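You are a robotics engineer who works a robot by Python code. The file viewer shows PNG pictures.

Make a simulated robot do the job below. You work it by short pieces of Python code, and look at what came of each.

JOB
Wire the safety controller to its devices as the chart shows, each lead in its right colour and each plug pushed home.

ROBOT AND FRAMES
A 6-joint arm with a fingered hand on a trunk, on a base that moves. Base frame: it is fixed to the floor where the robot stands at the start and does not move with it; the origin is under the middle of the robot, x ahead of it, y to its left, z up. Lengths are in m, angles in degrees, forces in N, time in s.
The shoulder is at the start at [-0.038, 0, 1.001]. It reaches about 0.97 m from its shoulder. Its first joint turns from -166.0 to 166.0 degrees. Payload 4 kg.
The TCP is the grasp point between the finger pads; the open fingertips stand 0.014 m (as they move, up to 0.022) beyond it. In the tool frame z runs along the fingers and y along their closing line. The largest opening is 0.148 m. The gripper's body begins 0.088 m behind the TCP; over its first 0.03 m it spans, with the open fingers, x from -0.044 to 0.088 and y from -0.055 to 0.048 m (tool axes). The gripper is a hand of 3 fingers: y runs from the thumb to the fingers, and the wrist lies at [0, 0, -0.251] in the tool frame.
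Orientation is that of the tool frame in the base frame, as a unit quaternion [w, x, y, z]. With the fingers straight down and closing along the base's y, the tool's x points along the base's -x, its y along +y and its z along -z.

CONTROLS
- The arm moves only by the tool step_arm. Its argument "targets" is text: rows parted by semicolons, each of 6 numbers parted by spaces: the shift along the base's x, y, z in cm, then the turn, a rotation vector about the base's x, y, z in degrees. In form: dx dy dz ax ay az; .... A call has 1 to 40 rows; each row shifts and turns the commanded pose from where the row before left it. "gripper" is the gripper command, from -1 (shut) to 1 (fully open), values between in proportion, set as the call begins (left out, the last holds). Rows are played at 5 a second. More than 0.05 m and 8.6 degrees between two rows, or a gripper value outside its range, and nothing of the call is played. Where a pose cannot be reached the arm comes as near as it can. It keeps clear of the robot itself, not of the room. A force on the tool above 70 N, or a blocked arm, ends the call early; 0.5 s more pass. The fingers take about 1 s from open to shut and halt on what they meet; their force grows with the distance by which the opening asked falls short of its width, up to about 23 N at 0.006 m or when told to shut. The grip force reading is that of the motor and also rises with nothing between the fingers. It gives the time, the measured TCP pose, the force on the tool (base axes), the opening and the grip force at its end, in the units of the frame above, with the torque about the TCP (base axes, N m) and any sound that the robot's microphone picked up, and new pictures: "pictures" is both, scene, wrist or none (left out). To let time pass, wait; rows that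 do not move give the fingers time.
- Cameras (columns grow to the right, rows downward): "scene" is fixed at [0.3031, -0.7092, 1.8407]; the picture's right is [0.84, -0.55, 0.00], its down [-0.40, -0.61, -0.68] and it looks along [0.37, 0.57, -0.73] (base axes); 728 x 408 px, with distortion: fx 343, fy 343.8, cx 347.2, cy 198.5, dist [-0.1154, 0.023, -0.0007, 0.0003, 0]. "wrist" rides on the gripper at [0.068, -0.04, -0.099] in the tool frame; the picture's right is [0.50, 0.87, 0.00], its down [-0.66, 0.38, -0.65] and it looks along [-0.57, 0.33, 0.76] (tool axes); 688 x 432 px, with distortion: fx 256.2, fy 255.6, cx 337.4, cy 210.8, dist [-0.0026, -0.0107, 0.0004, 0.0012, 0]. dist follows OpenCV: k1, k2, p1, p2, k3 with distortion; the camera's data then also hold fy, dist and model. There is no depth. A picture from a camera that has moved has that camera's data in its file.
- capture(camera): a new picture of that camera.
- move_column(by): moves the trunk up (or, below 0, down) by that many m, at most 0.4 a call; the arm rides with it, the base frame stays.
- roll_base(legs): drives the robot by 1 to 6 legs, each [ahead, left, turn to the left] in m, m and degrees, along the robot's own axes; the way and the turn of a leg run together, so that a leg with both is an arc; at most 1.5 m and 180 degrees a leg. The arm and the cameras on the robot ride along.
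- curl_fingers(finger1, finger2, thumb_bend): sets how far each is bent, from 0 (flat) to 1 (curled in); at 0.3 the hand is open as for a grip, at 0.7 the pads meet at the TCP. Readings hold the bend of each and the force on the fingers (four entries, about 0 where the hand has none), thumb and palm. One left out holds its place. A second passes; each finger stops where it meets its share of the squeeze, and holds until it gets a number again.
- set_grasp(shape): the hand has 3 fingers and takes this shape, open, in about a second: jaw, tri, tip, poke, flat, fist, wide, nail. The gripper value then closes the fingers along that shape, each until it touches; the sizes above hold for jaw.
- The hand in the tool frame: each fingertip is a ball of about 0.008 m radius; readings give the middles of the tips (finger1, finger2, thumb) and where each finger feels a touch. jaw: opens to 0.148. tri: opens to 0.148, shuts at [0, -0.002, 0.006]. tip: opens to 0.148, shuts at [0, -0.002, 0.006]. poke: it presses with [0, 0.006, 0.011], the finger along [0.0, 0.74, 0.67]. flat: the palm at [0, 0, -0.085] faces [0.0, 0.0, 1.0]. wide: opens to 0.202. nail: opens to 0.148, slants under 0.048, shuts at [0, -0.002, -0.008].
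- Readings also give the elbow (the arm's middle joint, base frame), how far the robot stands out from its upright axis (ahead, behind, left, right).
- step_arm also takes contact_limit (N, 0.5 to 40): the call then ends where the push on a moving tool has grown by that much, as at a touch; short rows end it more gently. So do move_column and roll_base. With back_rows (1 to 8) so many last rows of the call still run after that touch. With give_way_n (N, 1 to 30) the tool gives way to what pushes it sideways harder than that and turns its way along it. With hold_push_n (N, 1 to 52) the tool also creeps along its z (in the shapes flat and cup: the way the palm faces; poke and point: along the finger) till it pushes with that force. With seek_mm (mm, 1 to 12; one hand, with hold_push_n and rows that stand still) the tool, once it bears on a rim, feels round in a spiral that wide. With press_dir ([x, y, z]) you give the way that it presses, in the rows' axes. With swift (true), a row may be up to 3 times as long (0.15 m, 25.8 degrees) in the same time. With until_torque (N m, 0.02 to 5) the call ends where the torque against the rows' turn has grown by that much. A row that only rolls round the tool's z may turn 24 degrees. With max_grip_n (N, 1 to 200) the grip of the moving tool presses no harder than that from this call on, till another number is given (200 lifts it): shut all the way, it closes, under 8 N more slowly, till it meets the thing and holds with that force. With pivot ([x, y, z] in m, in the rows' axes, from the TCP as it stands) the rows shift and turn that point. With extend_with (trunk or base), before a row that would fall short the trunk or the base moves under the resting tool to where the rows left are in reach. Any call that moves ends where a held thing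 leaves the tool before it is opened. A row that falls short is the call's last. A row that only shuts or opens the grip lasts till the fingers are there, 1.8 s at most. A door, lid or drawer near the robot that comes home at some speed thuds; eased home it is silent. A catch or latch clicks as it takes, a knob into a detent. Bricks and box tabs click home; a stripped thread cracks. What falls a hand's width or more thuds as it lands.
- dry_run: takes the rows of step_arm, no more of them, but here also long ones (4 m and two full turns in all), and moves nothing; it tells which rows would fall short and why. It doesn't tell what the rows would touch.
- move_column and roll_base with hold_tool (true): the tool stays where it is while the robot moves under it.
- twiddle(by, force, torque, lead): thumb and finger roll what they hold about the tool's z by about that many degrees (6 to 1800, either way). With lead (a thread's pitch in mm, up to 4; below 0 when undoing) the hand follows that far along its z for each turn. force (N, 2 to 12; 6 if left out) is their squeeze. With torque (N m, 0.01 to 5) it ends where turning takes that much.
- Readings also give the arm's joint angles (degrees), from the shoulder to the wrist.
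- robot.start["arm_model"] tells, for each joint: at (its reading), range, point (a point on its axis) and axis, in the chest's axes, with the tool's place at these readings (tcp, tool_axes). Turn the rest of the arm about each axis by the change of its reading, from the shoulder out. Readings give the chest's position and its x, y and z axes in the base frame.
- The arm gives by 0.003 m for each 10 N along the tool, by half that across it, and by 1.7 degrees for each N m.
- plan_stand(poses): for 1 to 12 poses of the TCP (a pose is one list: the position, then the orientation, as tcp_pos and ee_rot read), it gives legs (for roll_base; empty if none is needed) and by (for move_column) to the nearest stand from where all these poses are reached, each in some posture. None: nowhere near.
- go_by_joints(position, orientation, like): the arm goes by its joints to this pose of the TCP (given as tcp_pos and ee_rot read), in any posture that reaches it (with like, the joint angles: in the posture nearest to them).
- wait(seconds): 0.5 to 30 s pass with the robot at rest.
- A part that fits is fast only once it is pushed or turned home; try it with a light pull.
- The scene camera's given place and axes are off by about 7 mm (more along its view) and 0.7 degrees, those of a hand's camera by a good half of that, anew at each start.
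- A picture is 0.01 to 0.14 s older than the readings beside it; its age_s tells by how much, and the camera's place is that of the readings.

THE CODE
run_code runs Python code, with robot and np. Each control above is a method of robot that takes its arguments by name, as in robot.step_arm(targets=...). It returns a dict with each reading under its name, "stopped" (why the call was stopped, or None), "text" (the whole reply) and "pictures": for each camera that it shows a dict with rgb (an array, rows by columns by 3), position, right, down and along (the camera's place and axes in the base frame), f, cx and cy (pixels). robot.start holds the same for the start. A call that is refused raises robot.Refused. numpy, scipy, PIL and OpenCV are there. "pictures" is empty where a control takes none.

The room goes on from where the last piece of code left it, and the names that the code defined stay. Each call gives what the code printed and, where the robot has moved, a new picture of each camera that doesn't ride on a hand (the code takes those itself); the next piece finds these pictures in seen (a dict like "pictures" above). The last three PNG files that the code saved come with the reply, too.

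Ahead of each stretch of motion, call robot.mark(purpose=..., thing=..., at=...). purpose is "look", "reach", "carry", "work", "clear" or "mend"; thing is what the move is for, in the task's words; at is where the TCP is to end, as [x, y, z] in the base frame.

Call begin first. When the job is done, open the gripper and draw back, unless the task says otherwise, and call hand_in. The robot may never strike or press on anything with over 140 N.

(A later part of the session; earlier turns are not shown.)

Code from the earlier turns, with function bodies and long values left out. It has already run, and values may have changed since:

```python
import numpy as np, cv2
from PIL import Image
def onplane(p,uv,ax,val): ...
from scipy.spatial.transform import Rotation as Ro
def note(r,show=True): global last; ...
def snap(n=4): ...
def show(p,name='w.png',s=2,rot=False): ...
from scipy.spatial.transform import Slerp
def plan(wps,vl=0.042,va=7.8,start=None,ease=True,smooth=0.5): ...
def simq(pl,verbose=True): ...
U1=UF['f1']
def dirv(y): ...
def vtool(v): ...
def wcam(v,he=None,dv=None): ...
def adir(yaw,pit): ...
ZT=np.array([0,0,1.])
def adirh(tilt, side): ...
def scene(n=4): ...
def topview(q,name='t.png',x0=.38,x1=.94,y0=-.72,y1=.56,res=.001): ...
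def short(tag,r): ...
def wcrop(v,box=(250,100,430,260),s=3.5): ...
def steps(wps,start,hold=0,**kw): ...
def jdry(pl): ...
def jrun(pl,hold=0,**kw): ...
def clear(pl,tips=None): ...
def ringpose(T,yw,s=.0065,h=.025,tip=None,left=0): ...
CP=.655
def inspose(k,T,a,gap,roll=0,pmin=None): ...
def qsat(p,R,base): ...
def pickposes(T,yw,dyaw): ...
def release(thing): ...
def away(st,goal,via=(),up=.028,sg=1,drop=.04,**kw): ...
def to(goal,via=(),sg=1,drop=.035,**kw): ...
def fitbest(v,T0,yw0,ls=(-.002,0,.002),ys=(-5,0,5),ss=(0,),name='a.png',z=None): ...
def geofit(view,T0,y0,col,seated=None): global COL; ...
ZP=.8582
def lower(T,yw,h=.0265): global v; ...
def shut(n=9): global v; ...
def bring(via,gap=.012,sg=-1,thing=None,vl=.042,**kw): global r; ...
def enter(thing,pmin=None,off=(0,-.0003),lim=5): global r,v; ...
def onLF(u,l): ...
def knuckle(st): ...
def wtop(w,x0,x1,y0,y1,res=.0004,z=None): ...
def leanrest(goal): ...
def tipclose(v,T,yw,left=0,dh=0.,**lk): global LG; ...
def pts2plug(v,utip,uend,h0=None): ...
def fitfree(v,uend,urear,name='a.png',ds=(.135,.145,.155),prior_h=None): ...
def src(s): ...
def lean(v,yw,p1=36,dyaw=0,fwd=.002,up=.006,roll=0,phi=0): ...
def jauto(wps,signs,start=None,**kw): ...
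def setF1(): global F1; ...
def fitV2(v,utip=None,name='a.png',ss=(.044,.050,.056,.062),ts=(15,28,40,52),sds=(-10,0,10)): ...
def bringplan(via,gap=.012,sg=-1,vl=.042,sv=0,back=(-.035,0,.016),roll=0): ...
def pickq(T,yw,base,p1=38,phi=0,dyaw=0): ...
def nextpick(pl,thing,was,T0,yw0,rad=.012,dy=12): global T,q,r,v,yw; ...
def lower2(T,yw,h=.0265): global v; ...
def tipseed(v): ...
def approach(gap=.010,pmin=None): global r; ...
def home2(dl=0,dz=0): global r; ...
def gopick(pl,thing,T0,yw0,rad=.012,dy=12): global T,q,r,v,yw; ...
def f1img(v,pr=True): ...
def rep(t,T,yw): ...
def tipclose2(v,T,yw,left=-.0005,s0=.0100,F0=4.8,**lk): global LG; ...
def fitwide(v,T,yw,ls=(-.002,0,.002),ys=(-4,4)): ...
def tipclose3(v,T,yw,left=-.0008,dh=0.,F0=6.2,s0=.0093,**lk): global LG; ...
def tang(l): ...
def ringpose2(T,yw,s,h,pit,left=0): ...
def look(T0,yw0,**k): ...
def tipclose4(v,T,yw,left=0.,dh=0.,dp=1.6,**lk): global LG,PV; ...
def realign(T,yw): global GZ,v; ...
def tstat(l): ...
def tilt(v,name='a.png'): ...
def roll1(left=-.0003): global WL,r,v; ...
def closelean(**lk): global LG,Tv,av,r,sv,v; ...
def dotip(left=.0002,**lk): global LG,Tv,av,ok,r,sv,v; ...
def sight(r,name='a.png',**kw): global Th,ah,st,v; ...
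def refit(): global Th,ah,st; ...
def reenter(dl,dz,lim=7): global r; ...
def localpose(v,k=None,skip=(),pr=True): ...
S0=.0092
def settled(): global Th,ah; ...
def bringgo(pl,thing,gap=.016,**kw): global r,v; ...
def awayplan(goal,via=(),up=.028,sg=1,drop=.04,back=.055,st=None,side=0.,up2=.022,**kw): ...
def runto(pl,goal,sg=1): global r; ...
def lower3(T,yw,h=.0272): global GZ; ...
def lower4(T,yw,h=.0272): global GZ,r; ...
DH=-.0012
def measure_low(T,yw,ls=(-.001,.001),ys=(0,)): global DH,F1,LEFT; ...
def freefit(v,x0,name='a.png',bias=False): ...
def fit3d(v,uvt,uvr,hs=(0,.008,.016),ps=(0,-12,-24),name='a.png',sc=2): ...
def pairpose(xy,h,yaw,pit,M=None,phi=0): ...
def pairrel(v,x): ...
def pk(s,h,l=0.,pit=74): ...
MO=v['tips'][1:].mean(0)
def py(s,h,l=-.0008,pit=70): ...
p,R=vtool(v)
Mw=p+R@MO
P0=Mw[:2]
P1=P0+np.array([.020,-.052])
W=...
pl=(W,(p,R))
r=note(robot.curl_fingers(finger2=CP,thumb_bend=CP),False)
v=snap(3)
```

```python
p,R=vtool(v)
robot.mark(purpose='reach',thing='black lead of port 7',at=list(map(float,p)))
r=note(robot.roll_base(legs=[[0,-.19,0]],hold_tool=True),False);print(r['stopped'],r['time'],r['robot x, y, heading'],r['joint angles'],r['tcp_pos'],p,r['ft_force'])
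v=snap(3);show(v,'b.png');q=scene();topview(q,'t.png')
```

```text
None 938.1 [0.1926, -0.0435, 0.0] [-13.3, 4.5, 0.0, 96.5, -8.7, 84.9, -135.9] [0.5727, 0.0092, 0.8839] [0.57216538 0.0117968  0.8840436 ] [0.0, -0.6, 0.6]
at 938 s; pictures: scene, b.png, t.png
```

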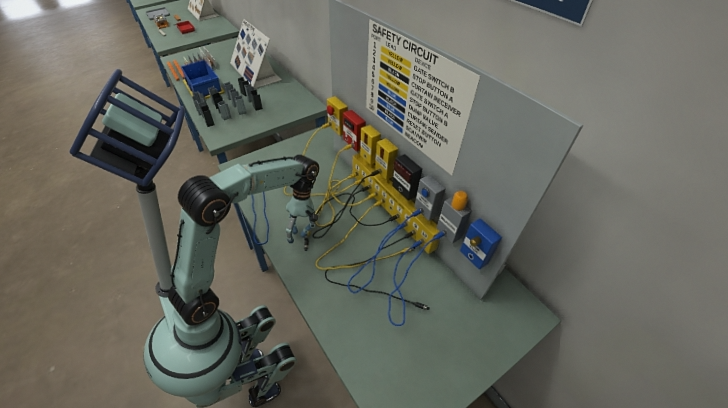

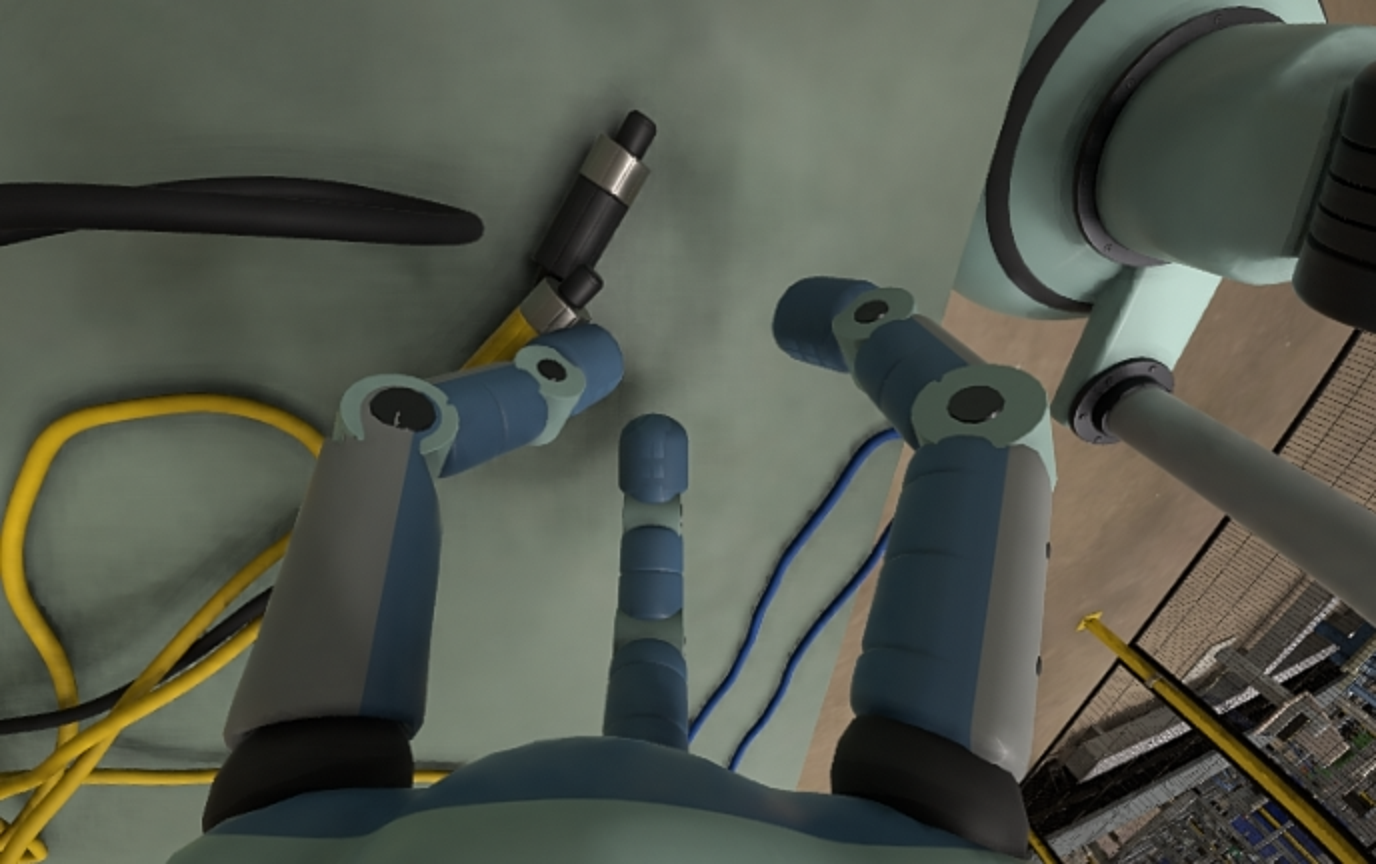

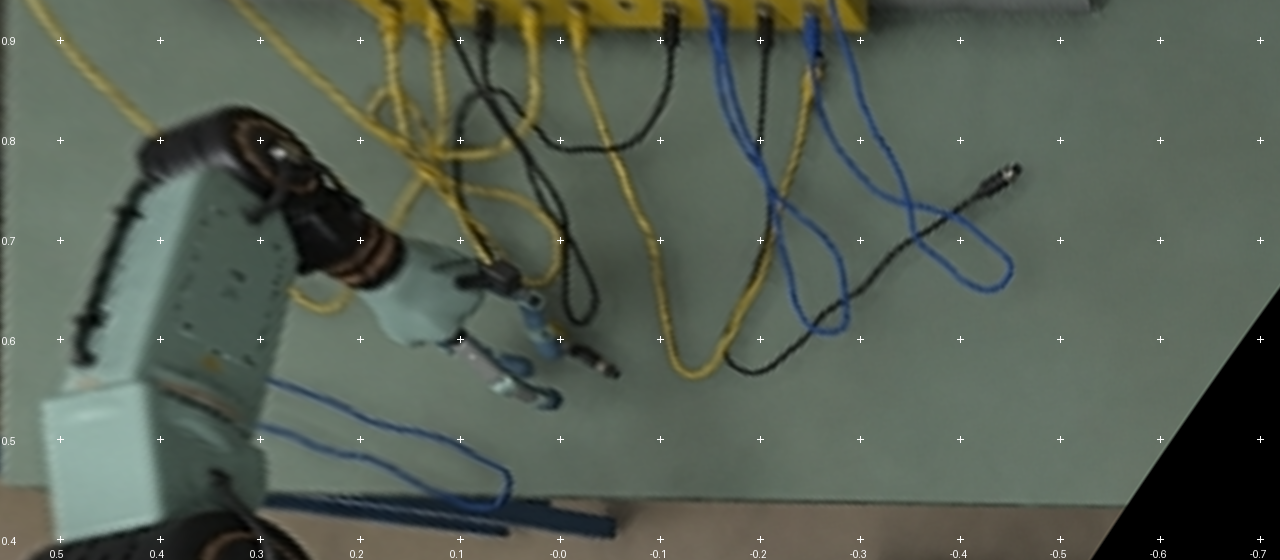

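```python
COL='black';xk=fit3d(v,(641,116),(538,298),hs=(-.002,0),ps=(0,-5),name='c.png');pairrel(v,xk)
COL='yellow';xy=fit3d(v,(593,273),(445,410),hs=(-.001,.004,.008),ps=(0,-8,8));pairrel(v,xy);COL='black'
a=adir(xk[3],xk[4]);l=np.cross([0,0,1.],a);d=xy[:3]-xk[:3];print('yellow tip in black frame s %.1f left %.1f'%(-d@a*1e3,d@l*1e3))
```

```text
sc 60.3 [ 0.5666 -0.0529  0.8575] h 7.2 yaw -124.0 pitch 1.5
sc 60.3 [ 0.5666 -0.0529  0.8575] h 7.2 yaw -123.9 pitch 1.5
sc 60.2 [ 0.5666 -0.0529  0.8575] h 7.2 yaw -124.0 pitch 1.4
sc 60.2 [ 0.5666 -0.0529  0.8575] h 7.2 yaw -124.0 pitch 1.4
f1 s 16.2 left -48.5 up 36.6  h 43.4
f2 s 68.3 left -42.7 up 19.8  h 25.3
th s 55.6 left -14.4 up 18.6  h 24.4
sc 38.4 [ 0.5837 -0.0203  0.8706] h 20.3 yaw -136.9 pitch 5.5
sc 38.4 [ 0.5837 -0.0203  0.8706] h 20.3 yaw -136.9 pitch 5.5
sc 38.4 [ 0.5837 -0.0203  0.8706] h 20.3 yaw -136.9 pitch 5.5
sc 38.4 [ 0.5837 -0.0203  0.8706] h 20.3 yaw -136.9 pitch 5.5
f1 s -31.0 left -39.0 up 20.3  h 43.4
f2 s 22.1 left -44.9 up 7.2  h 25.3
th s 16.2 left -14.4 up 5.7  h 24.4
yellow tip in black frame s 36.2 left -4.0
at 938 s; pictures: c.png, a.png
```

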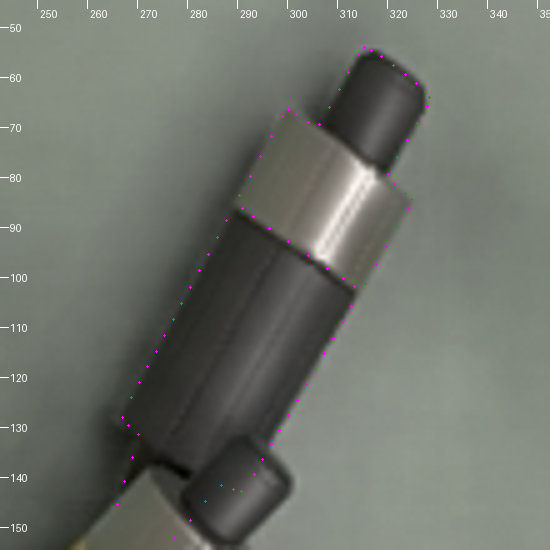

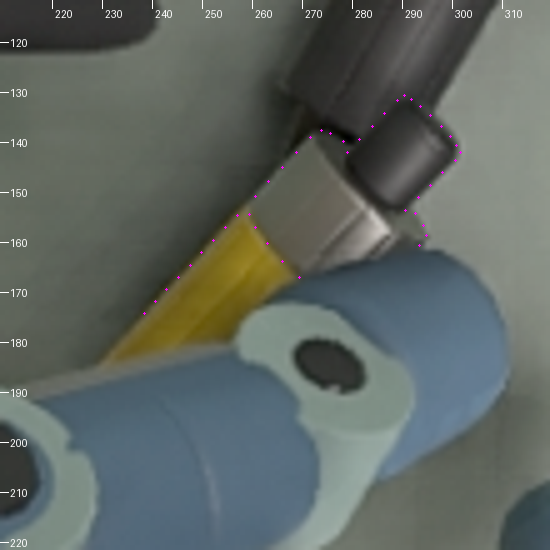

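```python
Tk=np.r_[xk[:2],ZP];yk=np.degrees(xk[3])%360;MO=v['tips'][1:].mean(0);p,R=vtool(v);Mw=p+R@MO
Pp=Tk[:2]-dirv(yk)[:2]*.024;yh=226.
W=[pairpose(Mw[:2]+(Pp-Mw[:2])*f+np.array(o),h,212+(yh-212)*f,70+7*f) for f,o,h in((.08,(-.004,0),.031),(.35,(-.009,-.002),.035),(.7,(-.008,-.004),.034),(.95,(-.003,-.003),.028),(1,(-.001,-.001),.019),(1,(0,0),.012),(1,(0,0),.0092))]
pl=(W,(p,R));simq(pl);clear(pl,v['tips'])
if jdry(pl):
    robot.mark(purpose='reach',thing='black lead of port 7',at=list(map(float,W[-1][0])))
    r=steps(W,(p,R),hold=1);short('down',r)
    v=snap(2);show(v,'b.png')
```

```text
n 7 q end [  -7.   -1.  105.  -10.   72. -155.] min [ -13.   -2.   97.  -10.   72. -156.] max [  -7.    3.  105.  -10.   85. -137.] maxstep [3. 3. 3. 1. 4. 7.] err 0.000
max x [0.688, 0.675, 0.665, 0.662, 0.663, 0.664, 0.664] 
lowest mm [20, 24, 23, 17, 8, 1, -2]
dry: every row is in reach
down | t 939.8 stop False F [0.6, -0.2, 1.3] ff [0.0, 0.2, 0.0, 0.1, 1.7, 0.1] []
at 940 s; pictures: scene, b.png
```

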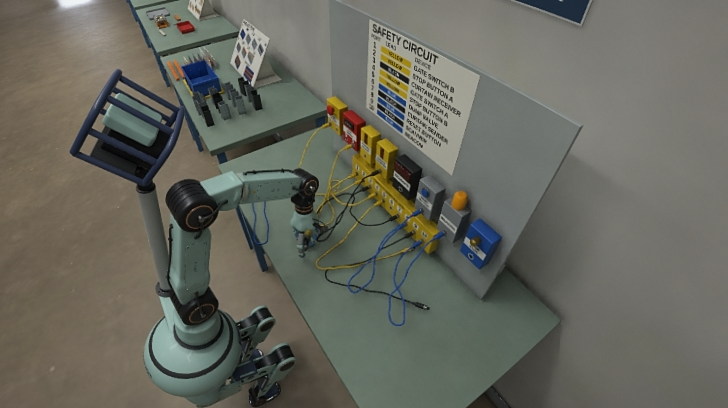

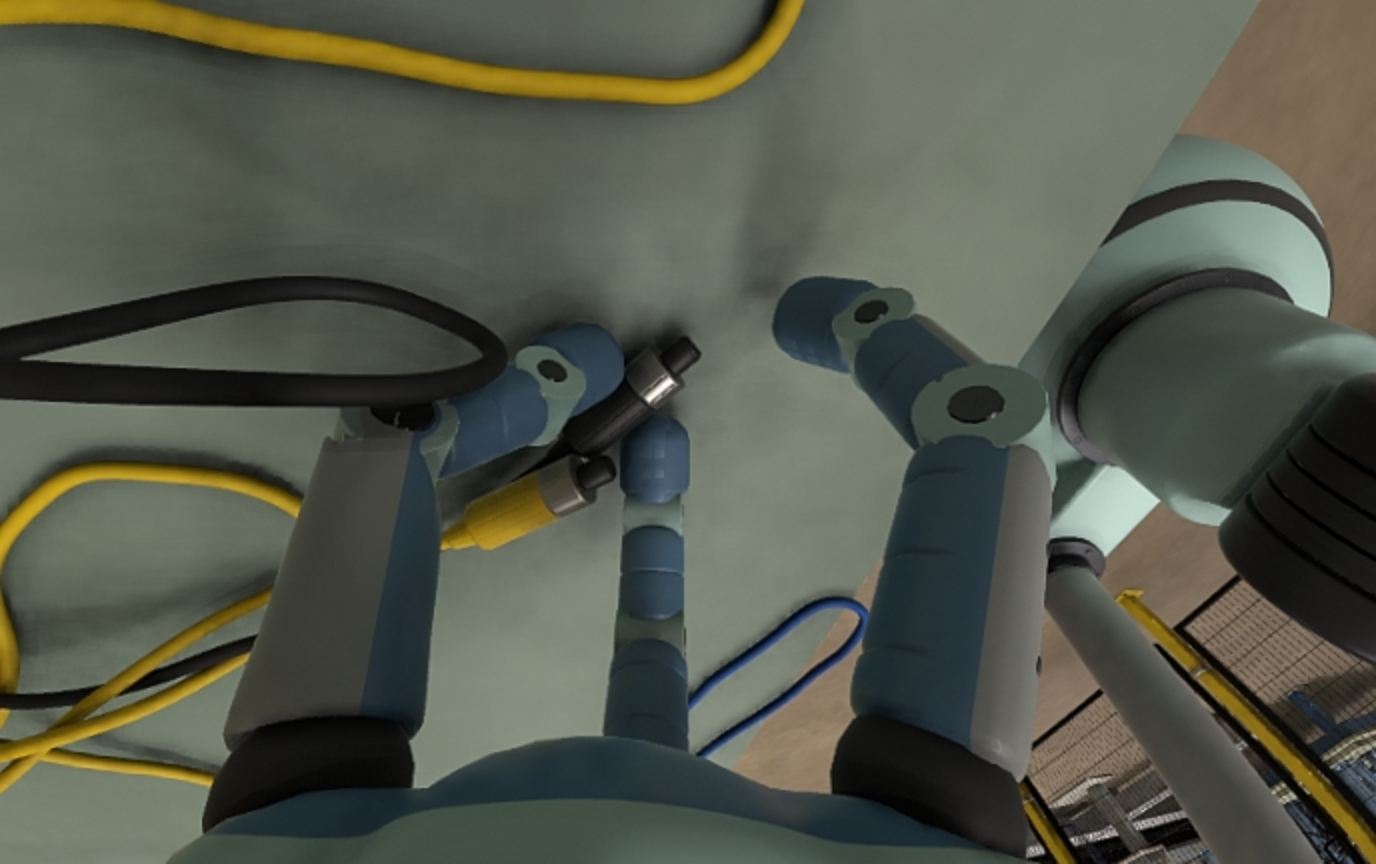

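```python
p,R=vtool(v);P0=(p+R@MO)[:2]
r=note(robot.curl_fingers(finger2=.685,thumb_bend=.685),False);print(r['finger forces'],r['fingertips'])
P1=P0+np.array([-.066,-.060])
W=[pairpose(P0+(P1-P0)*f,h,226-4*f,pit) for f,h,pit in((.03,.013,76),(.15,.019,73),(.34,.022,71),(.55,.021,71),(.75,.017,73),(.92,.013,76),(1,.0108,77))]
pl=(W,(p,R))
if min(r['finger forces'][1],r['finger forces'][4])>1 and jdry(pl):
    robot.mark(purpose='carry',thing='black lead of port 7',at=list(map(float,W[-1][0])))
    r=steps(W,(p,R),hold=0);short('draw',r)
v=snap(2);show(v,'b.png');q=scene();topview(q,'t.png')
```

```text
[0.0, 8.8, 0.0, 0.0, 3.3, 0.0] [[0.0383, 0.0216, 0.0056], [-0.0133, 0.0104, 0.0082], [-0.0004, -0.0113, 0.0039]]
dry: every row is in reach
draw | t 944.2 stop False F [0.4, -0.3, -0.5] ff [0.1, 0.0, 0.1, 0.0, 0.0, 0.1] []
at 945 s; pictures: scene, b.png, t.png
```

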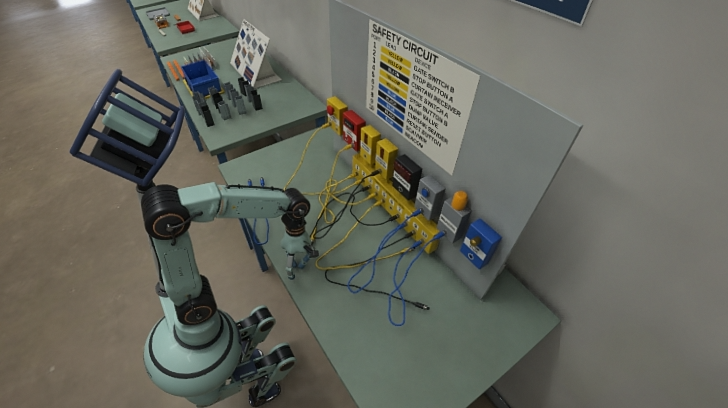

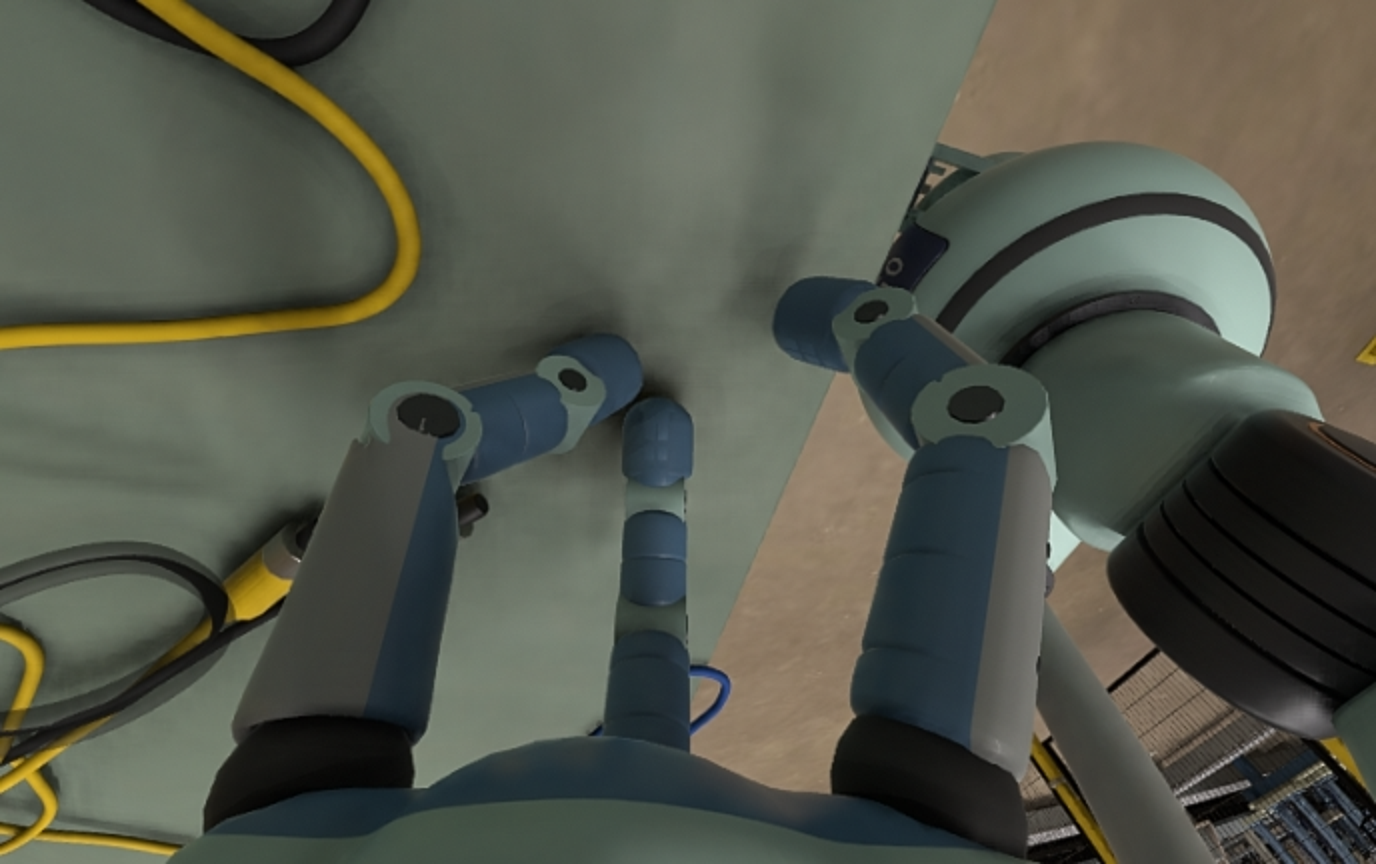

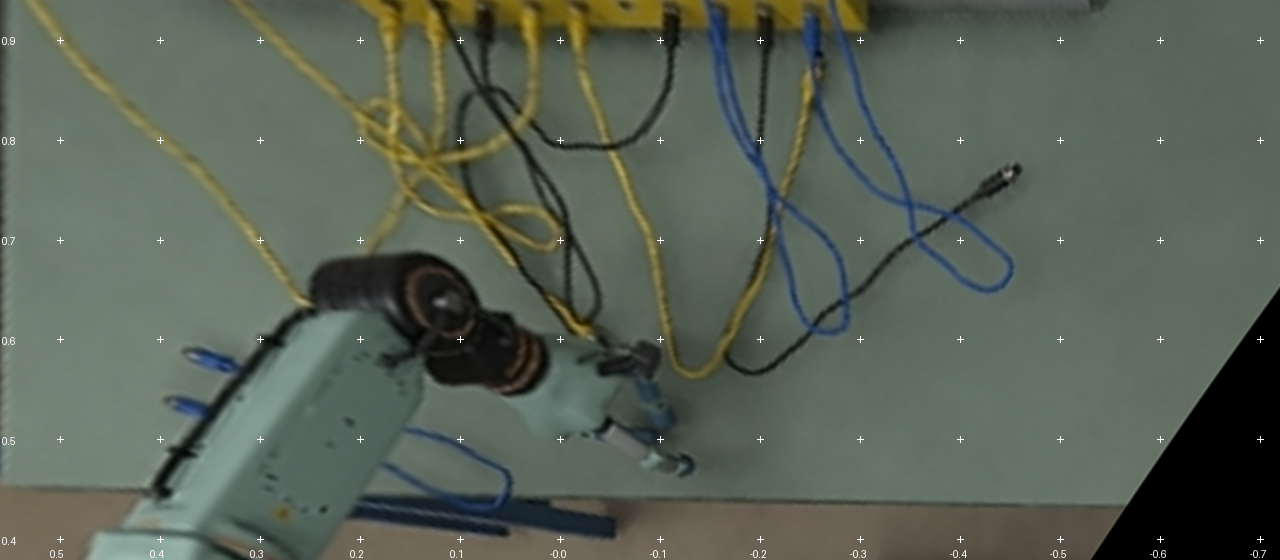

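```python
c=wcam(v)
for nm,uv,z in(('black tip',(483,502),ZP),('black cable',(278,607),ZP-.002),('black cable2',(130,700),ZP+.005),('yellow ring',(290,545),ZP),('yellow rear',(240,600),ZP),('yel cable',(160,665),ZP-.003)):
    print(nm,onplane(c,np.array(uv)/2-.5,2,z).round(4))
crop=Image.fromarray(q['rgb']).crop((270,180,380,290)).resize((990,990),Image.BICUBIC);crop.save('a.png')
```

```text
black tip [ 0.5516 -0.0534  0.8582]
black cable [ 0.6155 -0.0033  0.8562]
black cable2 [0.6654 0.0363 0.8632]
yellow ring [ 0.6057 -0.0347  0.8582]
yellow rear [ 0.624  -0.0098  0.8582]
yel cable [0.6581 0.0286 0.8552]
at 945 s; pictures: a.png
```

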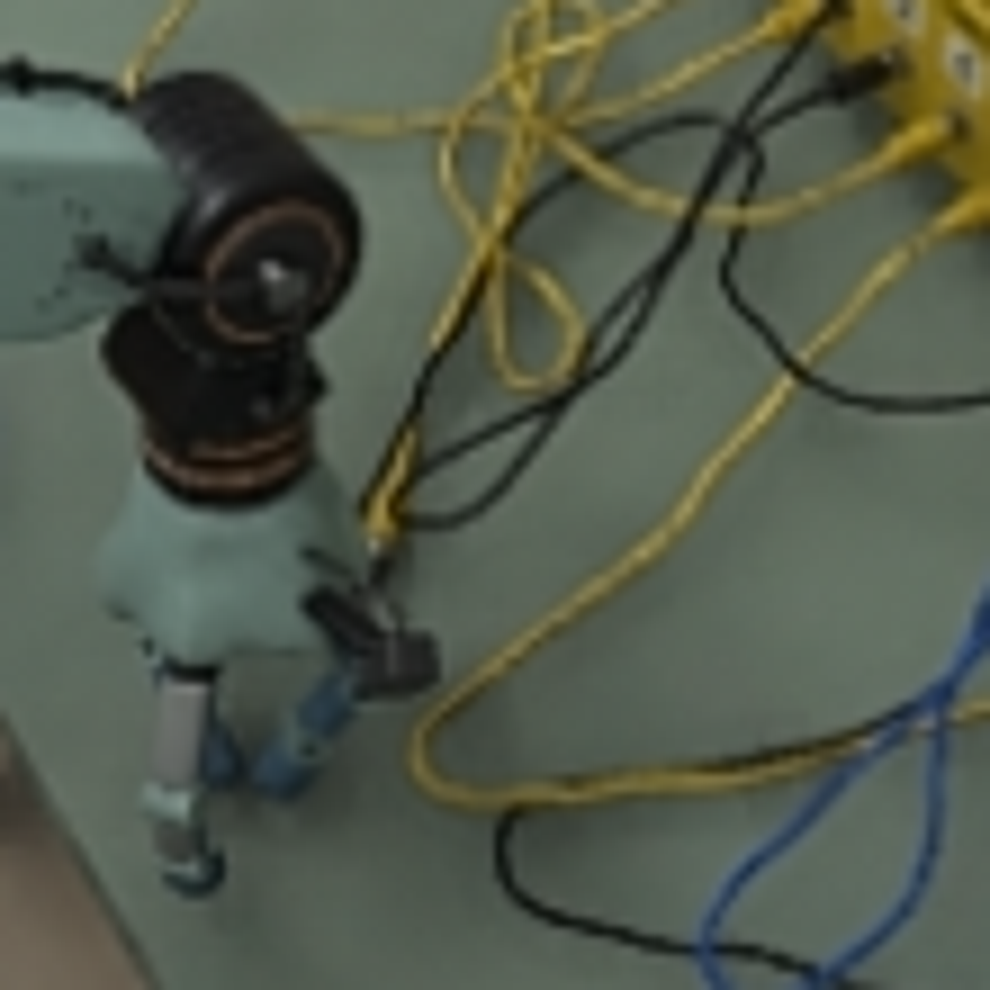

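```python
COL='black';T0=np.array([.5516,-.0534,ZP]);yw0=218.
p,R=vtool(v);goal=ringpose2(T0,yw0,.0,.046,78,0.)
robot.mark(purpose='mend',thing='black lead of port 7',at=list(map(float,goal[0])))
r=note(robot.curl_fingers(finger2=CP,thumb_bend=CP),False)
pl=plan([(p+[.008,.006,.022],R),((p+goal[0])/2+[0,0,.019],goal[1]),goal],vl=.022,va=7,start=(p,R))
if jdry(pl):
    r=jrun(pl,hold=1);setF1();v=snap(3);show(v,'b.png')
```

```text
dry: every row is in reach
moved | t 947.8 None err mm 1.0 deg 0.5 q [-7.3, -0.3, 0.0, 100.0, -8.2, 77.5, -148.4] F [0.3, 0.0, -0.3] ff [0.1, 0.0, 0.0, 0.0, 0.1, 0.0] []
at 948 s; pictures: scene, b.png
```

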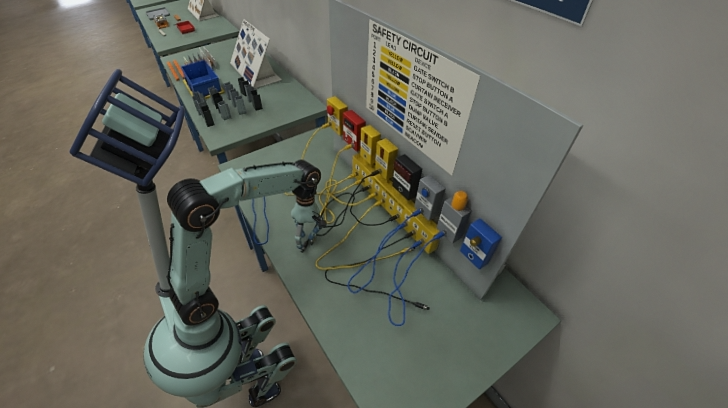

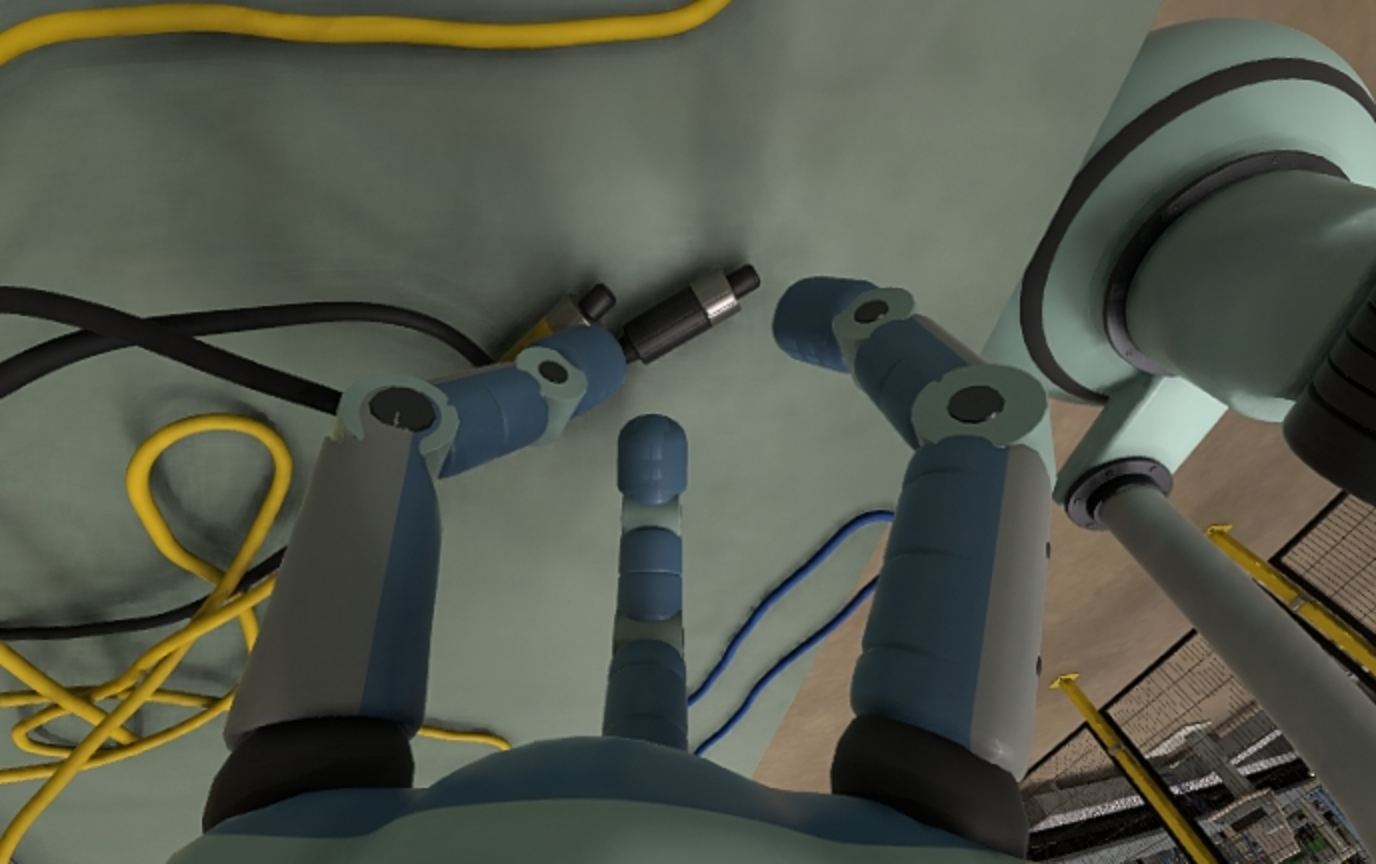

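```python
COL='yellow';xy=fit3d(v,(608,291),(480,400),hs=(-.001,),ps=(0,-4),name='c.png');pairrel(v,xy)
COL='black';xk=fit3d(v,(755,273),(610,358),hs=(-.002,0),ps=(0,-5));pairrel(v,xk)
a=adir(xk[3],0);l=np.cross([0,0,1.],a)
for s_ in(0,.0085,.025,.042,.052):
    d=xy[:3]-adir(xy[3],0)*s_-xk[:3];print('yellow s',s_,'in black frame s %.1f left %.1f'%(-d@a*1e3,d@l*1e3))
```

```text
sc 33.6 [ 0.5947 -0.043   0.8576] h 7.3 yaw -131.8 pitch 2.1
sc 33.6 [ 0.5947 -0.043   0.8576] h 7.3 yaw -131.8 pitch 2.3
Traceback (most recent call last):
  File "code421", line 1, in <module>
    COL='yellow';xy=fit3d(v,(608,291),(480,400),hs=(-.001,),ps=(0,-4),name='c.png');pairrel(v,xy)
                    ~~~~~^^^^^^^^^^^^^^^^^^^^^^^^^^^^^^^^^^^^^^^^^^^^^^^^^^^^^^^^^^
  File "code394", line 12, in fit3d
    x=res[0][1];Tt,a,_=mod(x);c=dict(c);c['rgb']=(255*(v['rgb']/255.)**.7).astype(np.uint8);overlay(c,Tt,a,s=5,half=55,occ=o).save(name);return x
                                                                                            ~~~~~~~^^^^^^^^^^^^^^^^^^^^^^^^^^
  File "code14", line 86, in overlay
    im=cropm(cam,box,s,pts);d=ImageDraw.Draw(im)
  File "code12", line 4, in cropm
    im=crop(p,box,s,'tmp_.jpg');d=ImageDraw.Draw(im)
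TypeError: 'Image' object is not callable
at 948 s; pictures: none, as the robot has not moved
```

```python
import linecache,ast
found=[]
for kk,vv in linecache.cache.items():
    if str(kk).startswith('code') and len(vv)==4:
        s=''.join(vv[2])
        if 'def crop(' in s:
            for n_ in ast.parse(s).body:
                if isinstance(n_,ast.FunctionDef) and n_.name=='crop': found.append((int(kk[4:]),ast.get_source_segment(s,n_)))
found.sort();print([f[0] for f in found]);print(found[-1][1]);exec(found[-1][1])
COL='yellow';xy=fit3d(v,(608,291),(480,400),hs=(-.001,),ps=(0,-4),name='c.png');pairrel(v,xy)
COL='black';xk=fit3d(v,(755,273),(610,358),hs=(-.002,0),ps=(0,-5));pairrel(v,xk)
a=adir(xk[3],0);l=np.cross([0,0,1.],a)
for s_ in(0,.0085,.025,.042,.052):
    d=xy[:3]-adir(xy[3],0)*s_-xk[:3];print('yellow s',s_,'in black frame s %.1f left %.1f'%(-d@a*1e3,d@l*1e3))
```

```text
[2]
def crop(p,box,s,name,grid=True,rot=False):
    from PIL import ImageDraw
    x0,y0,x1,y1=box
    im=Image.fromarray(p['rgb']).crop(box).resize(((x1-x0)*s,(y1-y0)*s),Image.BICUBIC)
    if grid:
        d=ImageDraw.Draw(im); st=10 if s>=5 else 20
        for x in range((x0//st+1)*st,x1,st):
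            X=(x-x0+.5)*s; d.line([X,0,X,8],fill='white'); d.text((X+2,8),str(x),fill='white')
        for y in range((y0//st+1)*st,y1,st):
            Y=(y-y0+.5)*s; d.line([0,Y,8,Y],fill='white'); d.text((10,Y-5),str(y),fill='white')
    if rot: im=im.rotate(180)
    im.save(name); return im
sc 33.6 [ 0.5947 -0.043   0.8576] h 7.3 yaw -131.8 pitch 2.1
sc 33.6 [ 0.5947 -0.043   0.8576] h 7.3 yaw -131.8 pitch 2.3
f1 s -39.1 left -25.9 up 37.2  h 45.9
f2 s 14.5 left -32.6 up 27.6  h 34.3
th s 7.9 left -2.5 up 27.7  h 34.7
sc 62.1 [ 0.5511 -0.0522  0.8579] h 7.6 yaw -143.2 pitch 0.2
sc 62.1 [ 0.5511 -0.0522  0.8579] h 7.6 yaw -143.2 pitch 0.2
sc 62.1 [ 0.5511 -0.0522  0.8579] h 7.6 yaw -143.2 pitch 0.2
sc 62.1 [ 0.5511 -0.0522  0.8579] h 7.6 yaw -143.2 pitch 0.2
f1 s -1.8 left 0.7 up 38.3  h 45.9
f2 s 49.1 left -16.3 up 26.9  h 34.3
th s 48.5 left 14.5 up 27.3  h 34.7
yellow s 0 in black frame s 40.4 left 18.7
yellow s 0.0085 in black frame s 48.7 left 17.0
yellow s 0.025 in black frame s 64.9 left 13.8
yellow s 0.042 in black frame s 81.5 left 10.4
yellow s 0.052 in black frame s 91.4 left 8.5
at 948 s; pictures: c.png, a.png
```

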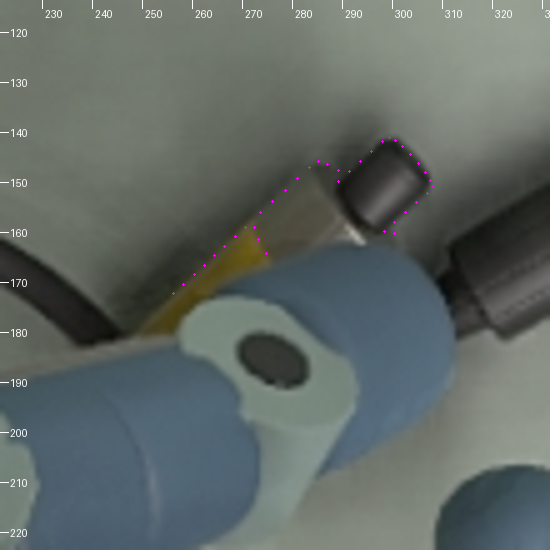

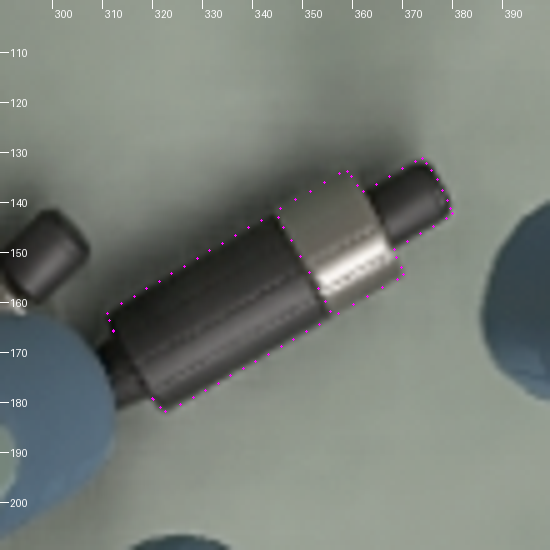

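```python
Tk=np.r_[xk[:2],ZP];yk=np.degrees(xk[3])%360;MO=v['tips'][1:].mean(0);p,R=vtool(v);Mw=p+R@MO
Pp=Tk[:2]-dirv(yk)[:2]*.025;P1=Pp+np.array([-.032,.040])
W=[pairpose(Mw[:2]+(Pp-Mw[:2])*f,h,yk,pit) for f,h,pit in((.35,.033,77),(.85,.027,76),(1,.018,75),(1,.0115,75))]
W+=[pairpose(Pp+(P1-Pp)*f,.0108,yk-12*f,75) for f in(.08,.3,.55,.8,.96,1)]
pl=(W,(p,R));clear(pl,v['tips'])
if jdry(pl):
    robot.mark(purpose='mend',thing='black lead of port 7',at=list(map(float,W[-1][0])))
    r=steps(W,(p,R),hold=1);short('fork',r)
    v=snap(3);show(v,'b.png')
```

```text
max x [0.673, 0.667, 0.668, 0.668, 0.666, 0.66, 0.654, 0.648, 0.643, 0.642] 
lowest mm [22, 16, 7, 0, 0, 0, 0, 0, 0, 0]
dry: every row is in reach
fork | t 950.2 stop False F [0.2, 0.5, -0.6] ff [0.1, 0.3, 0.0, 0.0, 0.3, 0.1] []
at 950 s; pictures: scene, b.png
```

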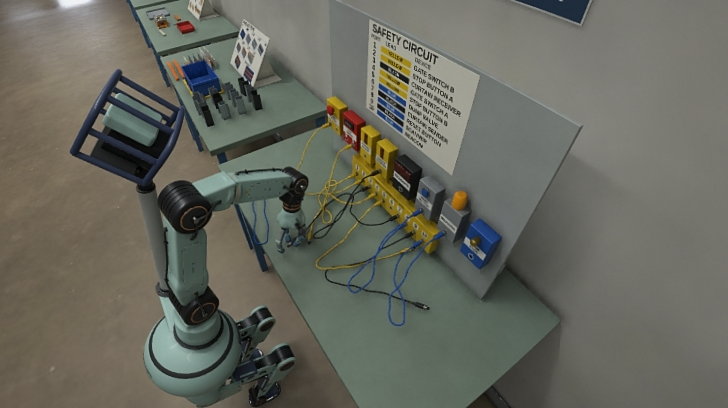

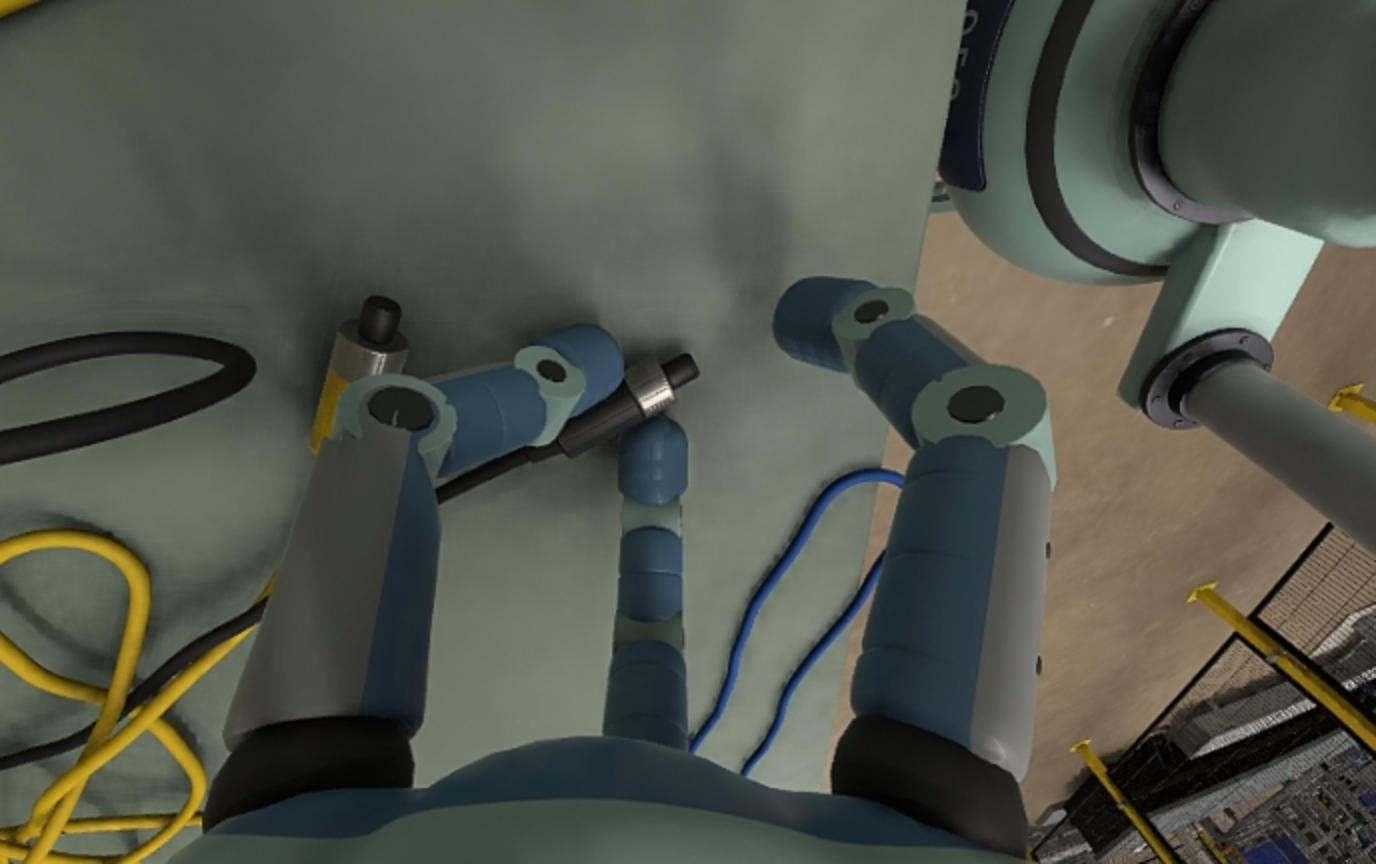

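```python
COL='black';xk=fit3d(v,(695,365),(527,455),hs=(-.002,0),ps=(0,-5),name='c.png');pairrel(v,xk)
T=np.r_[xk[:2],ZP];yw=np.degrees(xk[3])%360;F1=U1*.0429+ZT*.006
print(pickq(T,yw,(.1926,-.0435),40,0),pickq(T,yw,(.1926,-.0435),42,8)[1])
g=ringpose(T,yw,s=S0+.0003,h=.0272);GZ=g[0][2];p,R=vtool(v);Rm=Slerp([0,1],Ro.from_matrix([R,g[1]]))
W=[(p+[0,0,.007],R)]+[(p+(g[0]-p)*f+[0,0,dz],Rm(f).as_matrix()) for f,dz in((.15,.013),(.5,.012),(.85,.007),(1,.002),(1,0))]
robot.mark(purpose='reach',thing='black lead of port 7',at=list(map(float,g[0])))
r=steps(W,(p,R),hold=1)
T,yw=measure_low(T,yw,ls=(-.004,0,.004),ys=(-5,5))
```

```text
sc 38.5 [ 0.5195 -0.0039  0.8565] h 6.2 yaw -163.8 pitch -5.6
sc 38.5 [ 0.5195 -0.0039  0.8565] h 6.2 yaw -163.8 pitch -5.6
sc 38.5 [ 0.5195 -0.0039  0.8565] h 6.2 yaw -163.8 pitch -5.6
sc 38.5 [ 0.5195 -0.0039  0.8565] h 6.2 yaw -163.8 pitch -5.6
f1 s -27.0 left 7.2 up 20.2  h 23.7
f2 s 19.3 left -15.1 up 2.1  h 10.2
th s 22.5 left 15.1 up 2.0  h 10.4
([[-9, -4, 109, -3, 69, -125]], [[-11, 24, 79, -6, 113, -124]]) [[-14, 23, 81, -10, 111, -117]]
plug tip [ 0.5213 -0.0057] yaw 197.2 60 54 sc [53, 52, 52, 52, 52, 32]
plug tip [ 0.5213 -0.0057] yaw 197.2 60 54 sc [53, 52, 52, 51, 32]
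f1 s 7.5 left -1.8 up 20.6
f2 s 59.6 left -16.0 up 14.1
th s 57.9 left 14.3 up 14.0
tip [ 0.5217 -0.0068  0.8604] yaw 197.2 pitch 0.0 60 57 bias [-0.16]
f1 from picture r 45.0 left 1.2 (reading 44.0 0.4) score 4.2
z offset 0.7 fitz 2.2 -> dh 0.5 F1 43.8
-> DH 0.7 LEFT 0.2
at 952 s; pictures: scene, c.png, a.png, b.png
```

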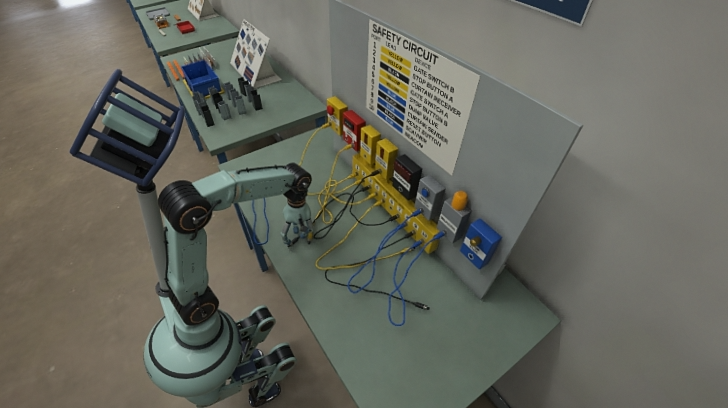

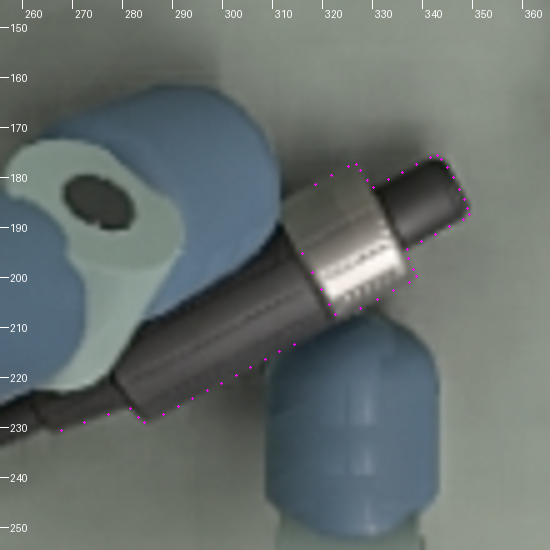

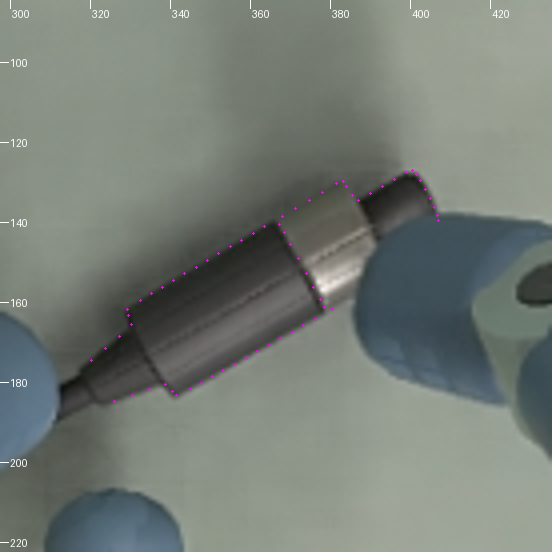

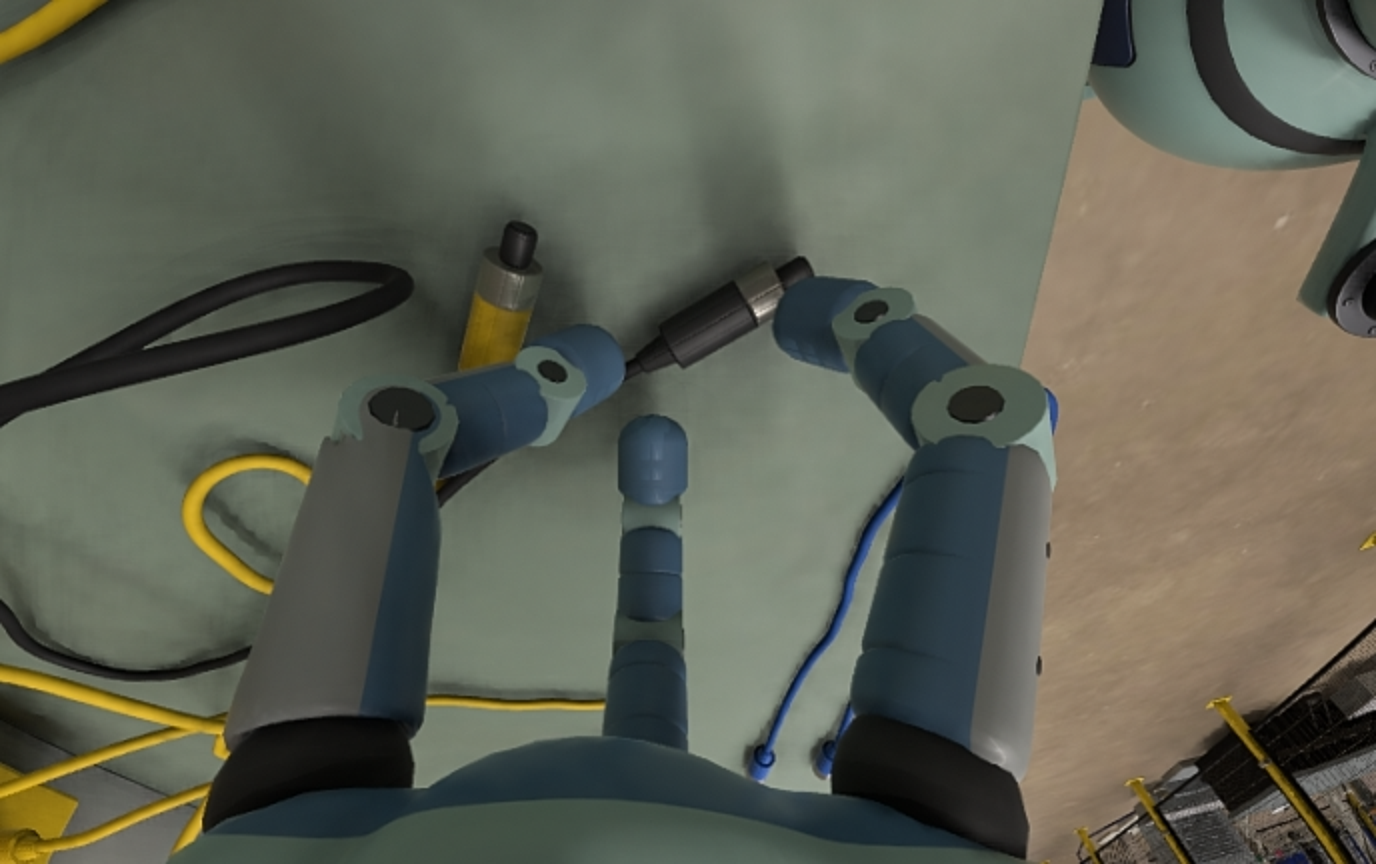

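```python
print(DH,LEFT)
dotip(left=0.0,p1=42.5,phi=7,up=.010,fwd=0.)
```

```text
0.0006555569871623323 0.00021624850869995742
n 13 q end [ -14.   23.   79.  -11.  112. -119.] min [ -14.   -4.   79.  -11.   69. -126.] max [  -9.   23.  108.   -3.  112. -119.] maxstep [1. 5. 5. 2. 8. 2.] err 0.000
dry: every row is in reach
moved | t 956.0 stopped in row 2: the held thing left the tool; the commanded pose is now the measured one err mm 12.5 deg 40.0 q [-9.6, -3.0, 0.0, 107.1, -3.7, 70.4, -126.1] F [-0.7, -0.3, 0.6] ff [1.0, 0.2, 0.0, 0.0, 0.1, 0.0] []
moved | t 958.0 None err mm 1.9 deg 0.3 q [-13.7, 23.2, 0.0, 78.6, -10.4, 112.1, -118.8] F [-0.3, -0.7, -0.5] ff [0.0, 0.0, 0.0, 0.1, 0.1, 0.0] []
953.6 [5.3, 0.1, 0.1, 0.0, 0.0, 0.0] h [19.8 13.2 13.1] s 5.0 l 4.4 back 26 left 3 d 5.5
955.0 [5.6, 0.9, 0.1, 0.1, 0.6, 0.0] h [18.7 14.1 14.2] s 6.4 l 2.8 back 22 left 3 d 5.1
True
in V: s 54.1 left 1.1 above 8.4 tilt 31.9 side 2.3 low 17.9 world pitch -10 sc [82, 82, 82, 82, 44]
at 958 s; pictures: scene, b.png, a.png
```

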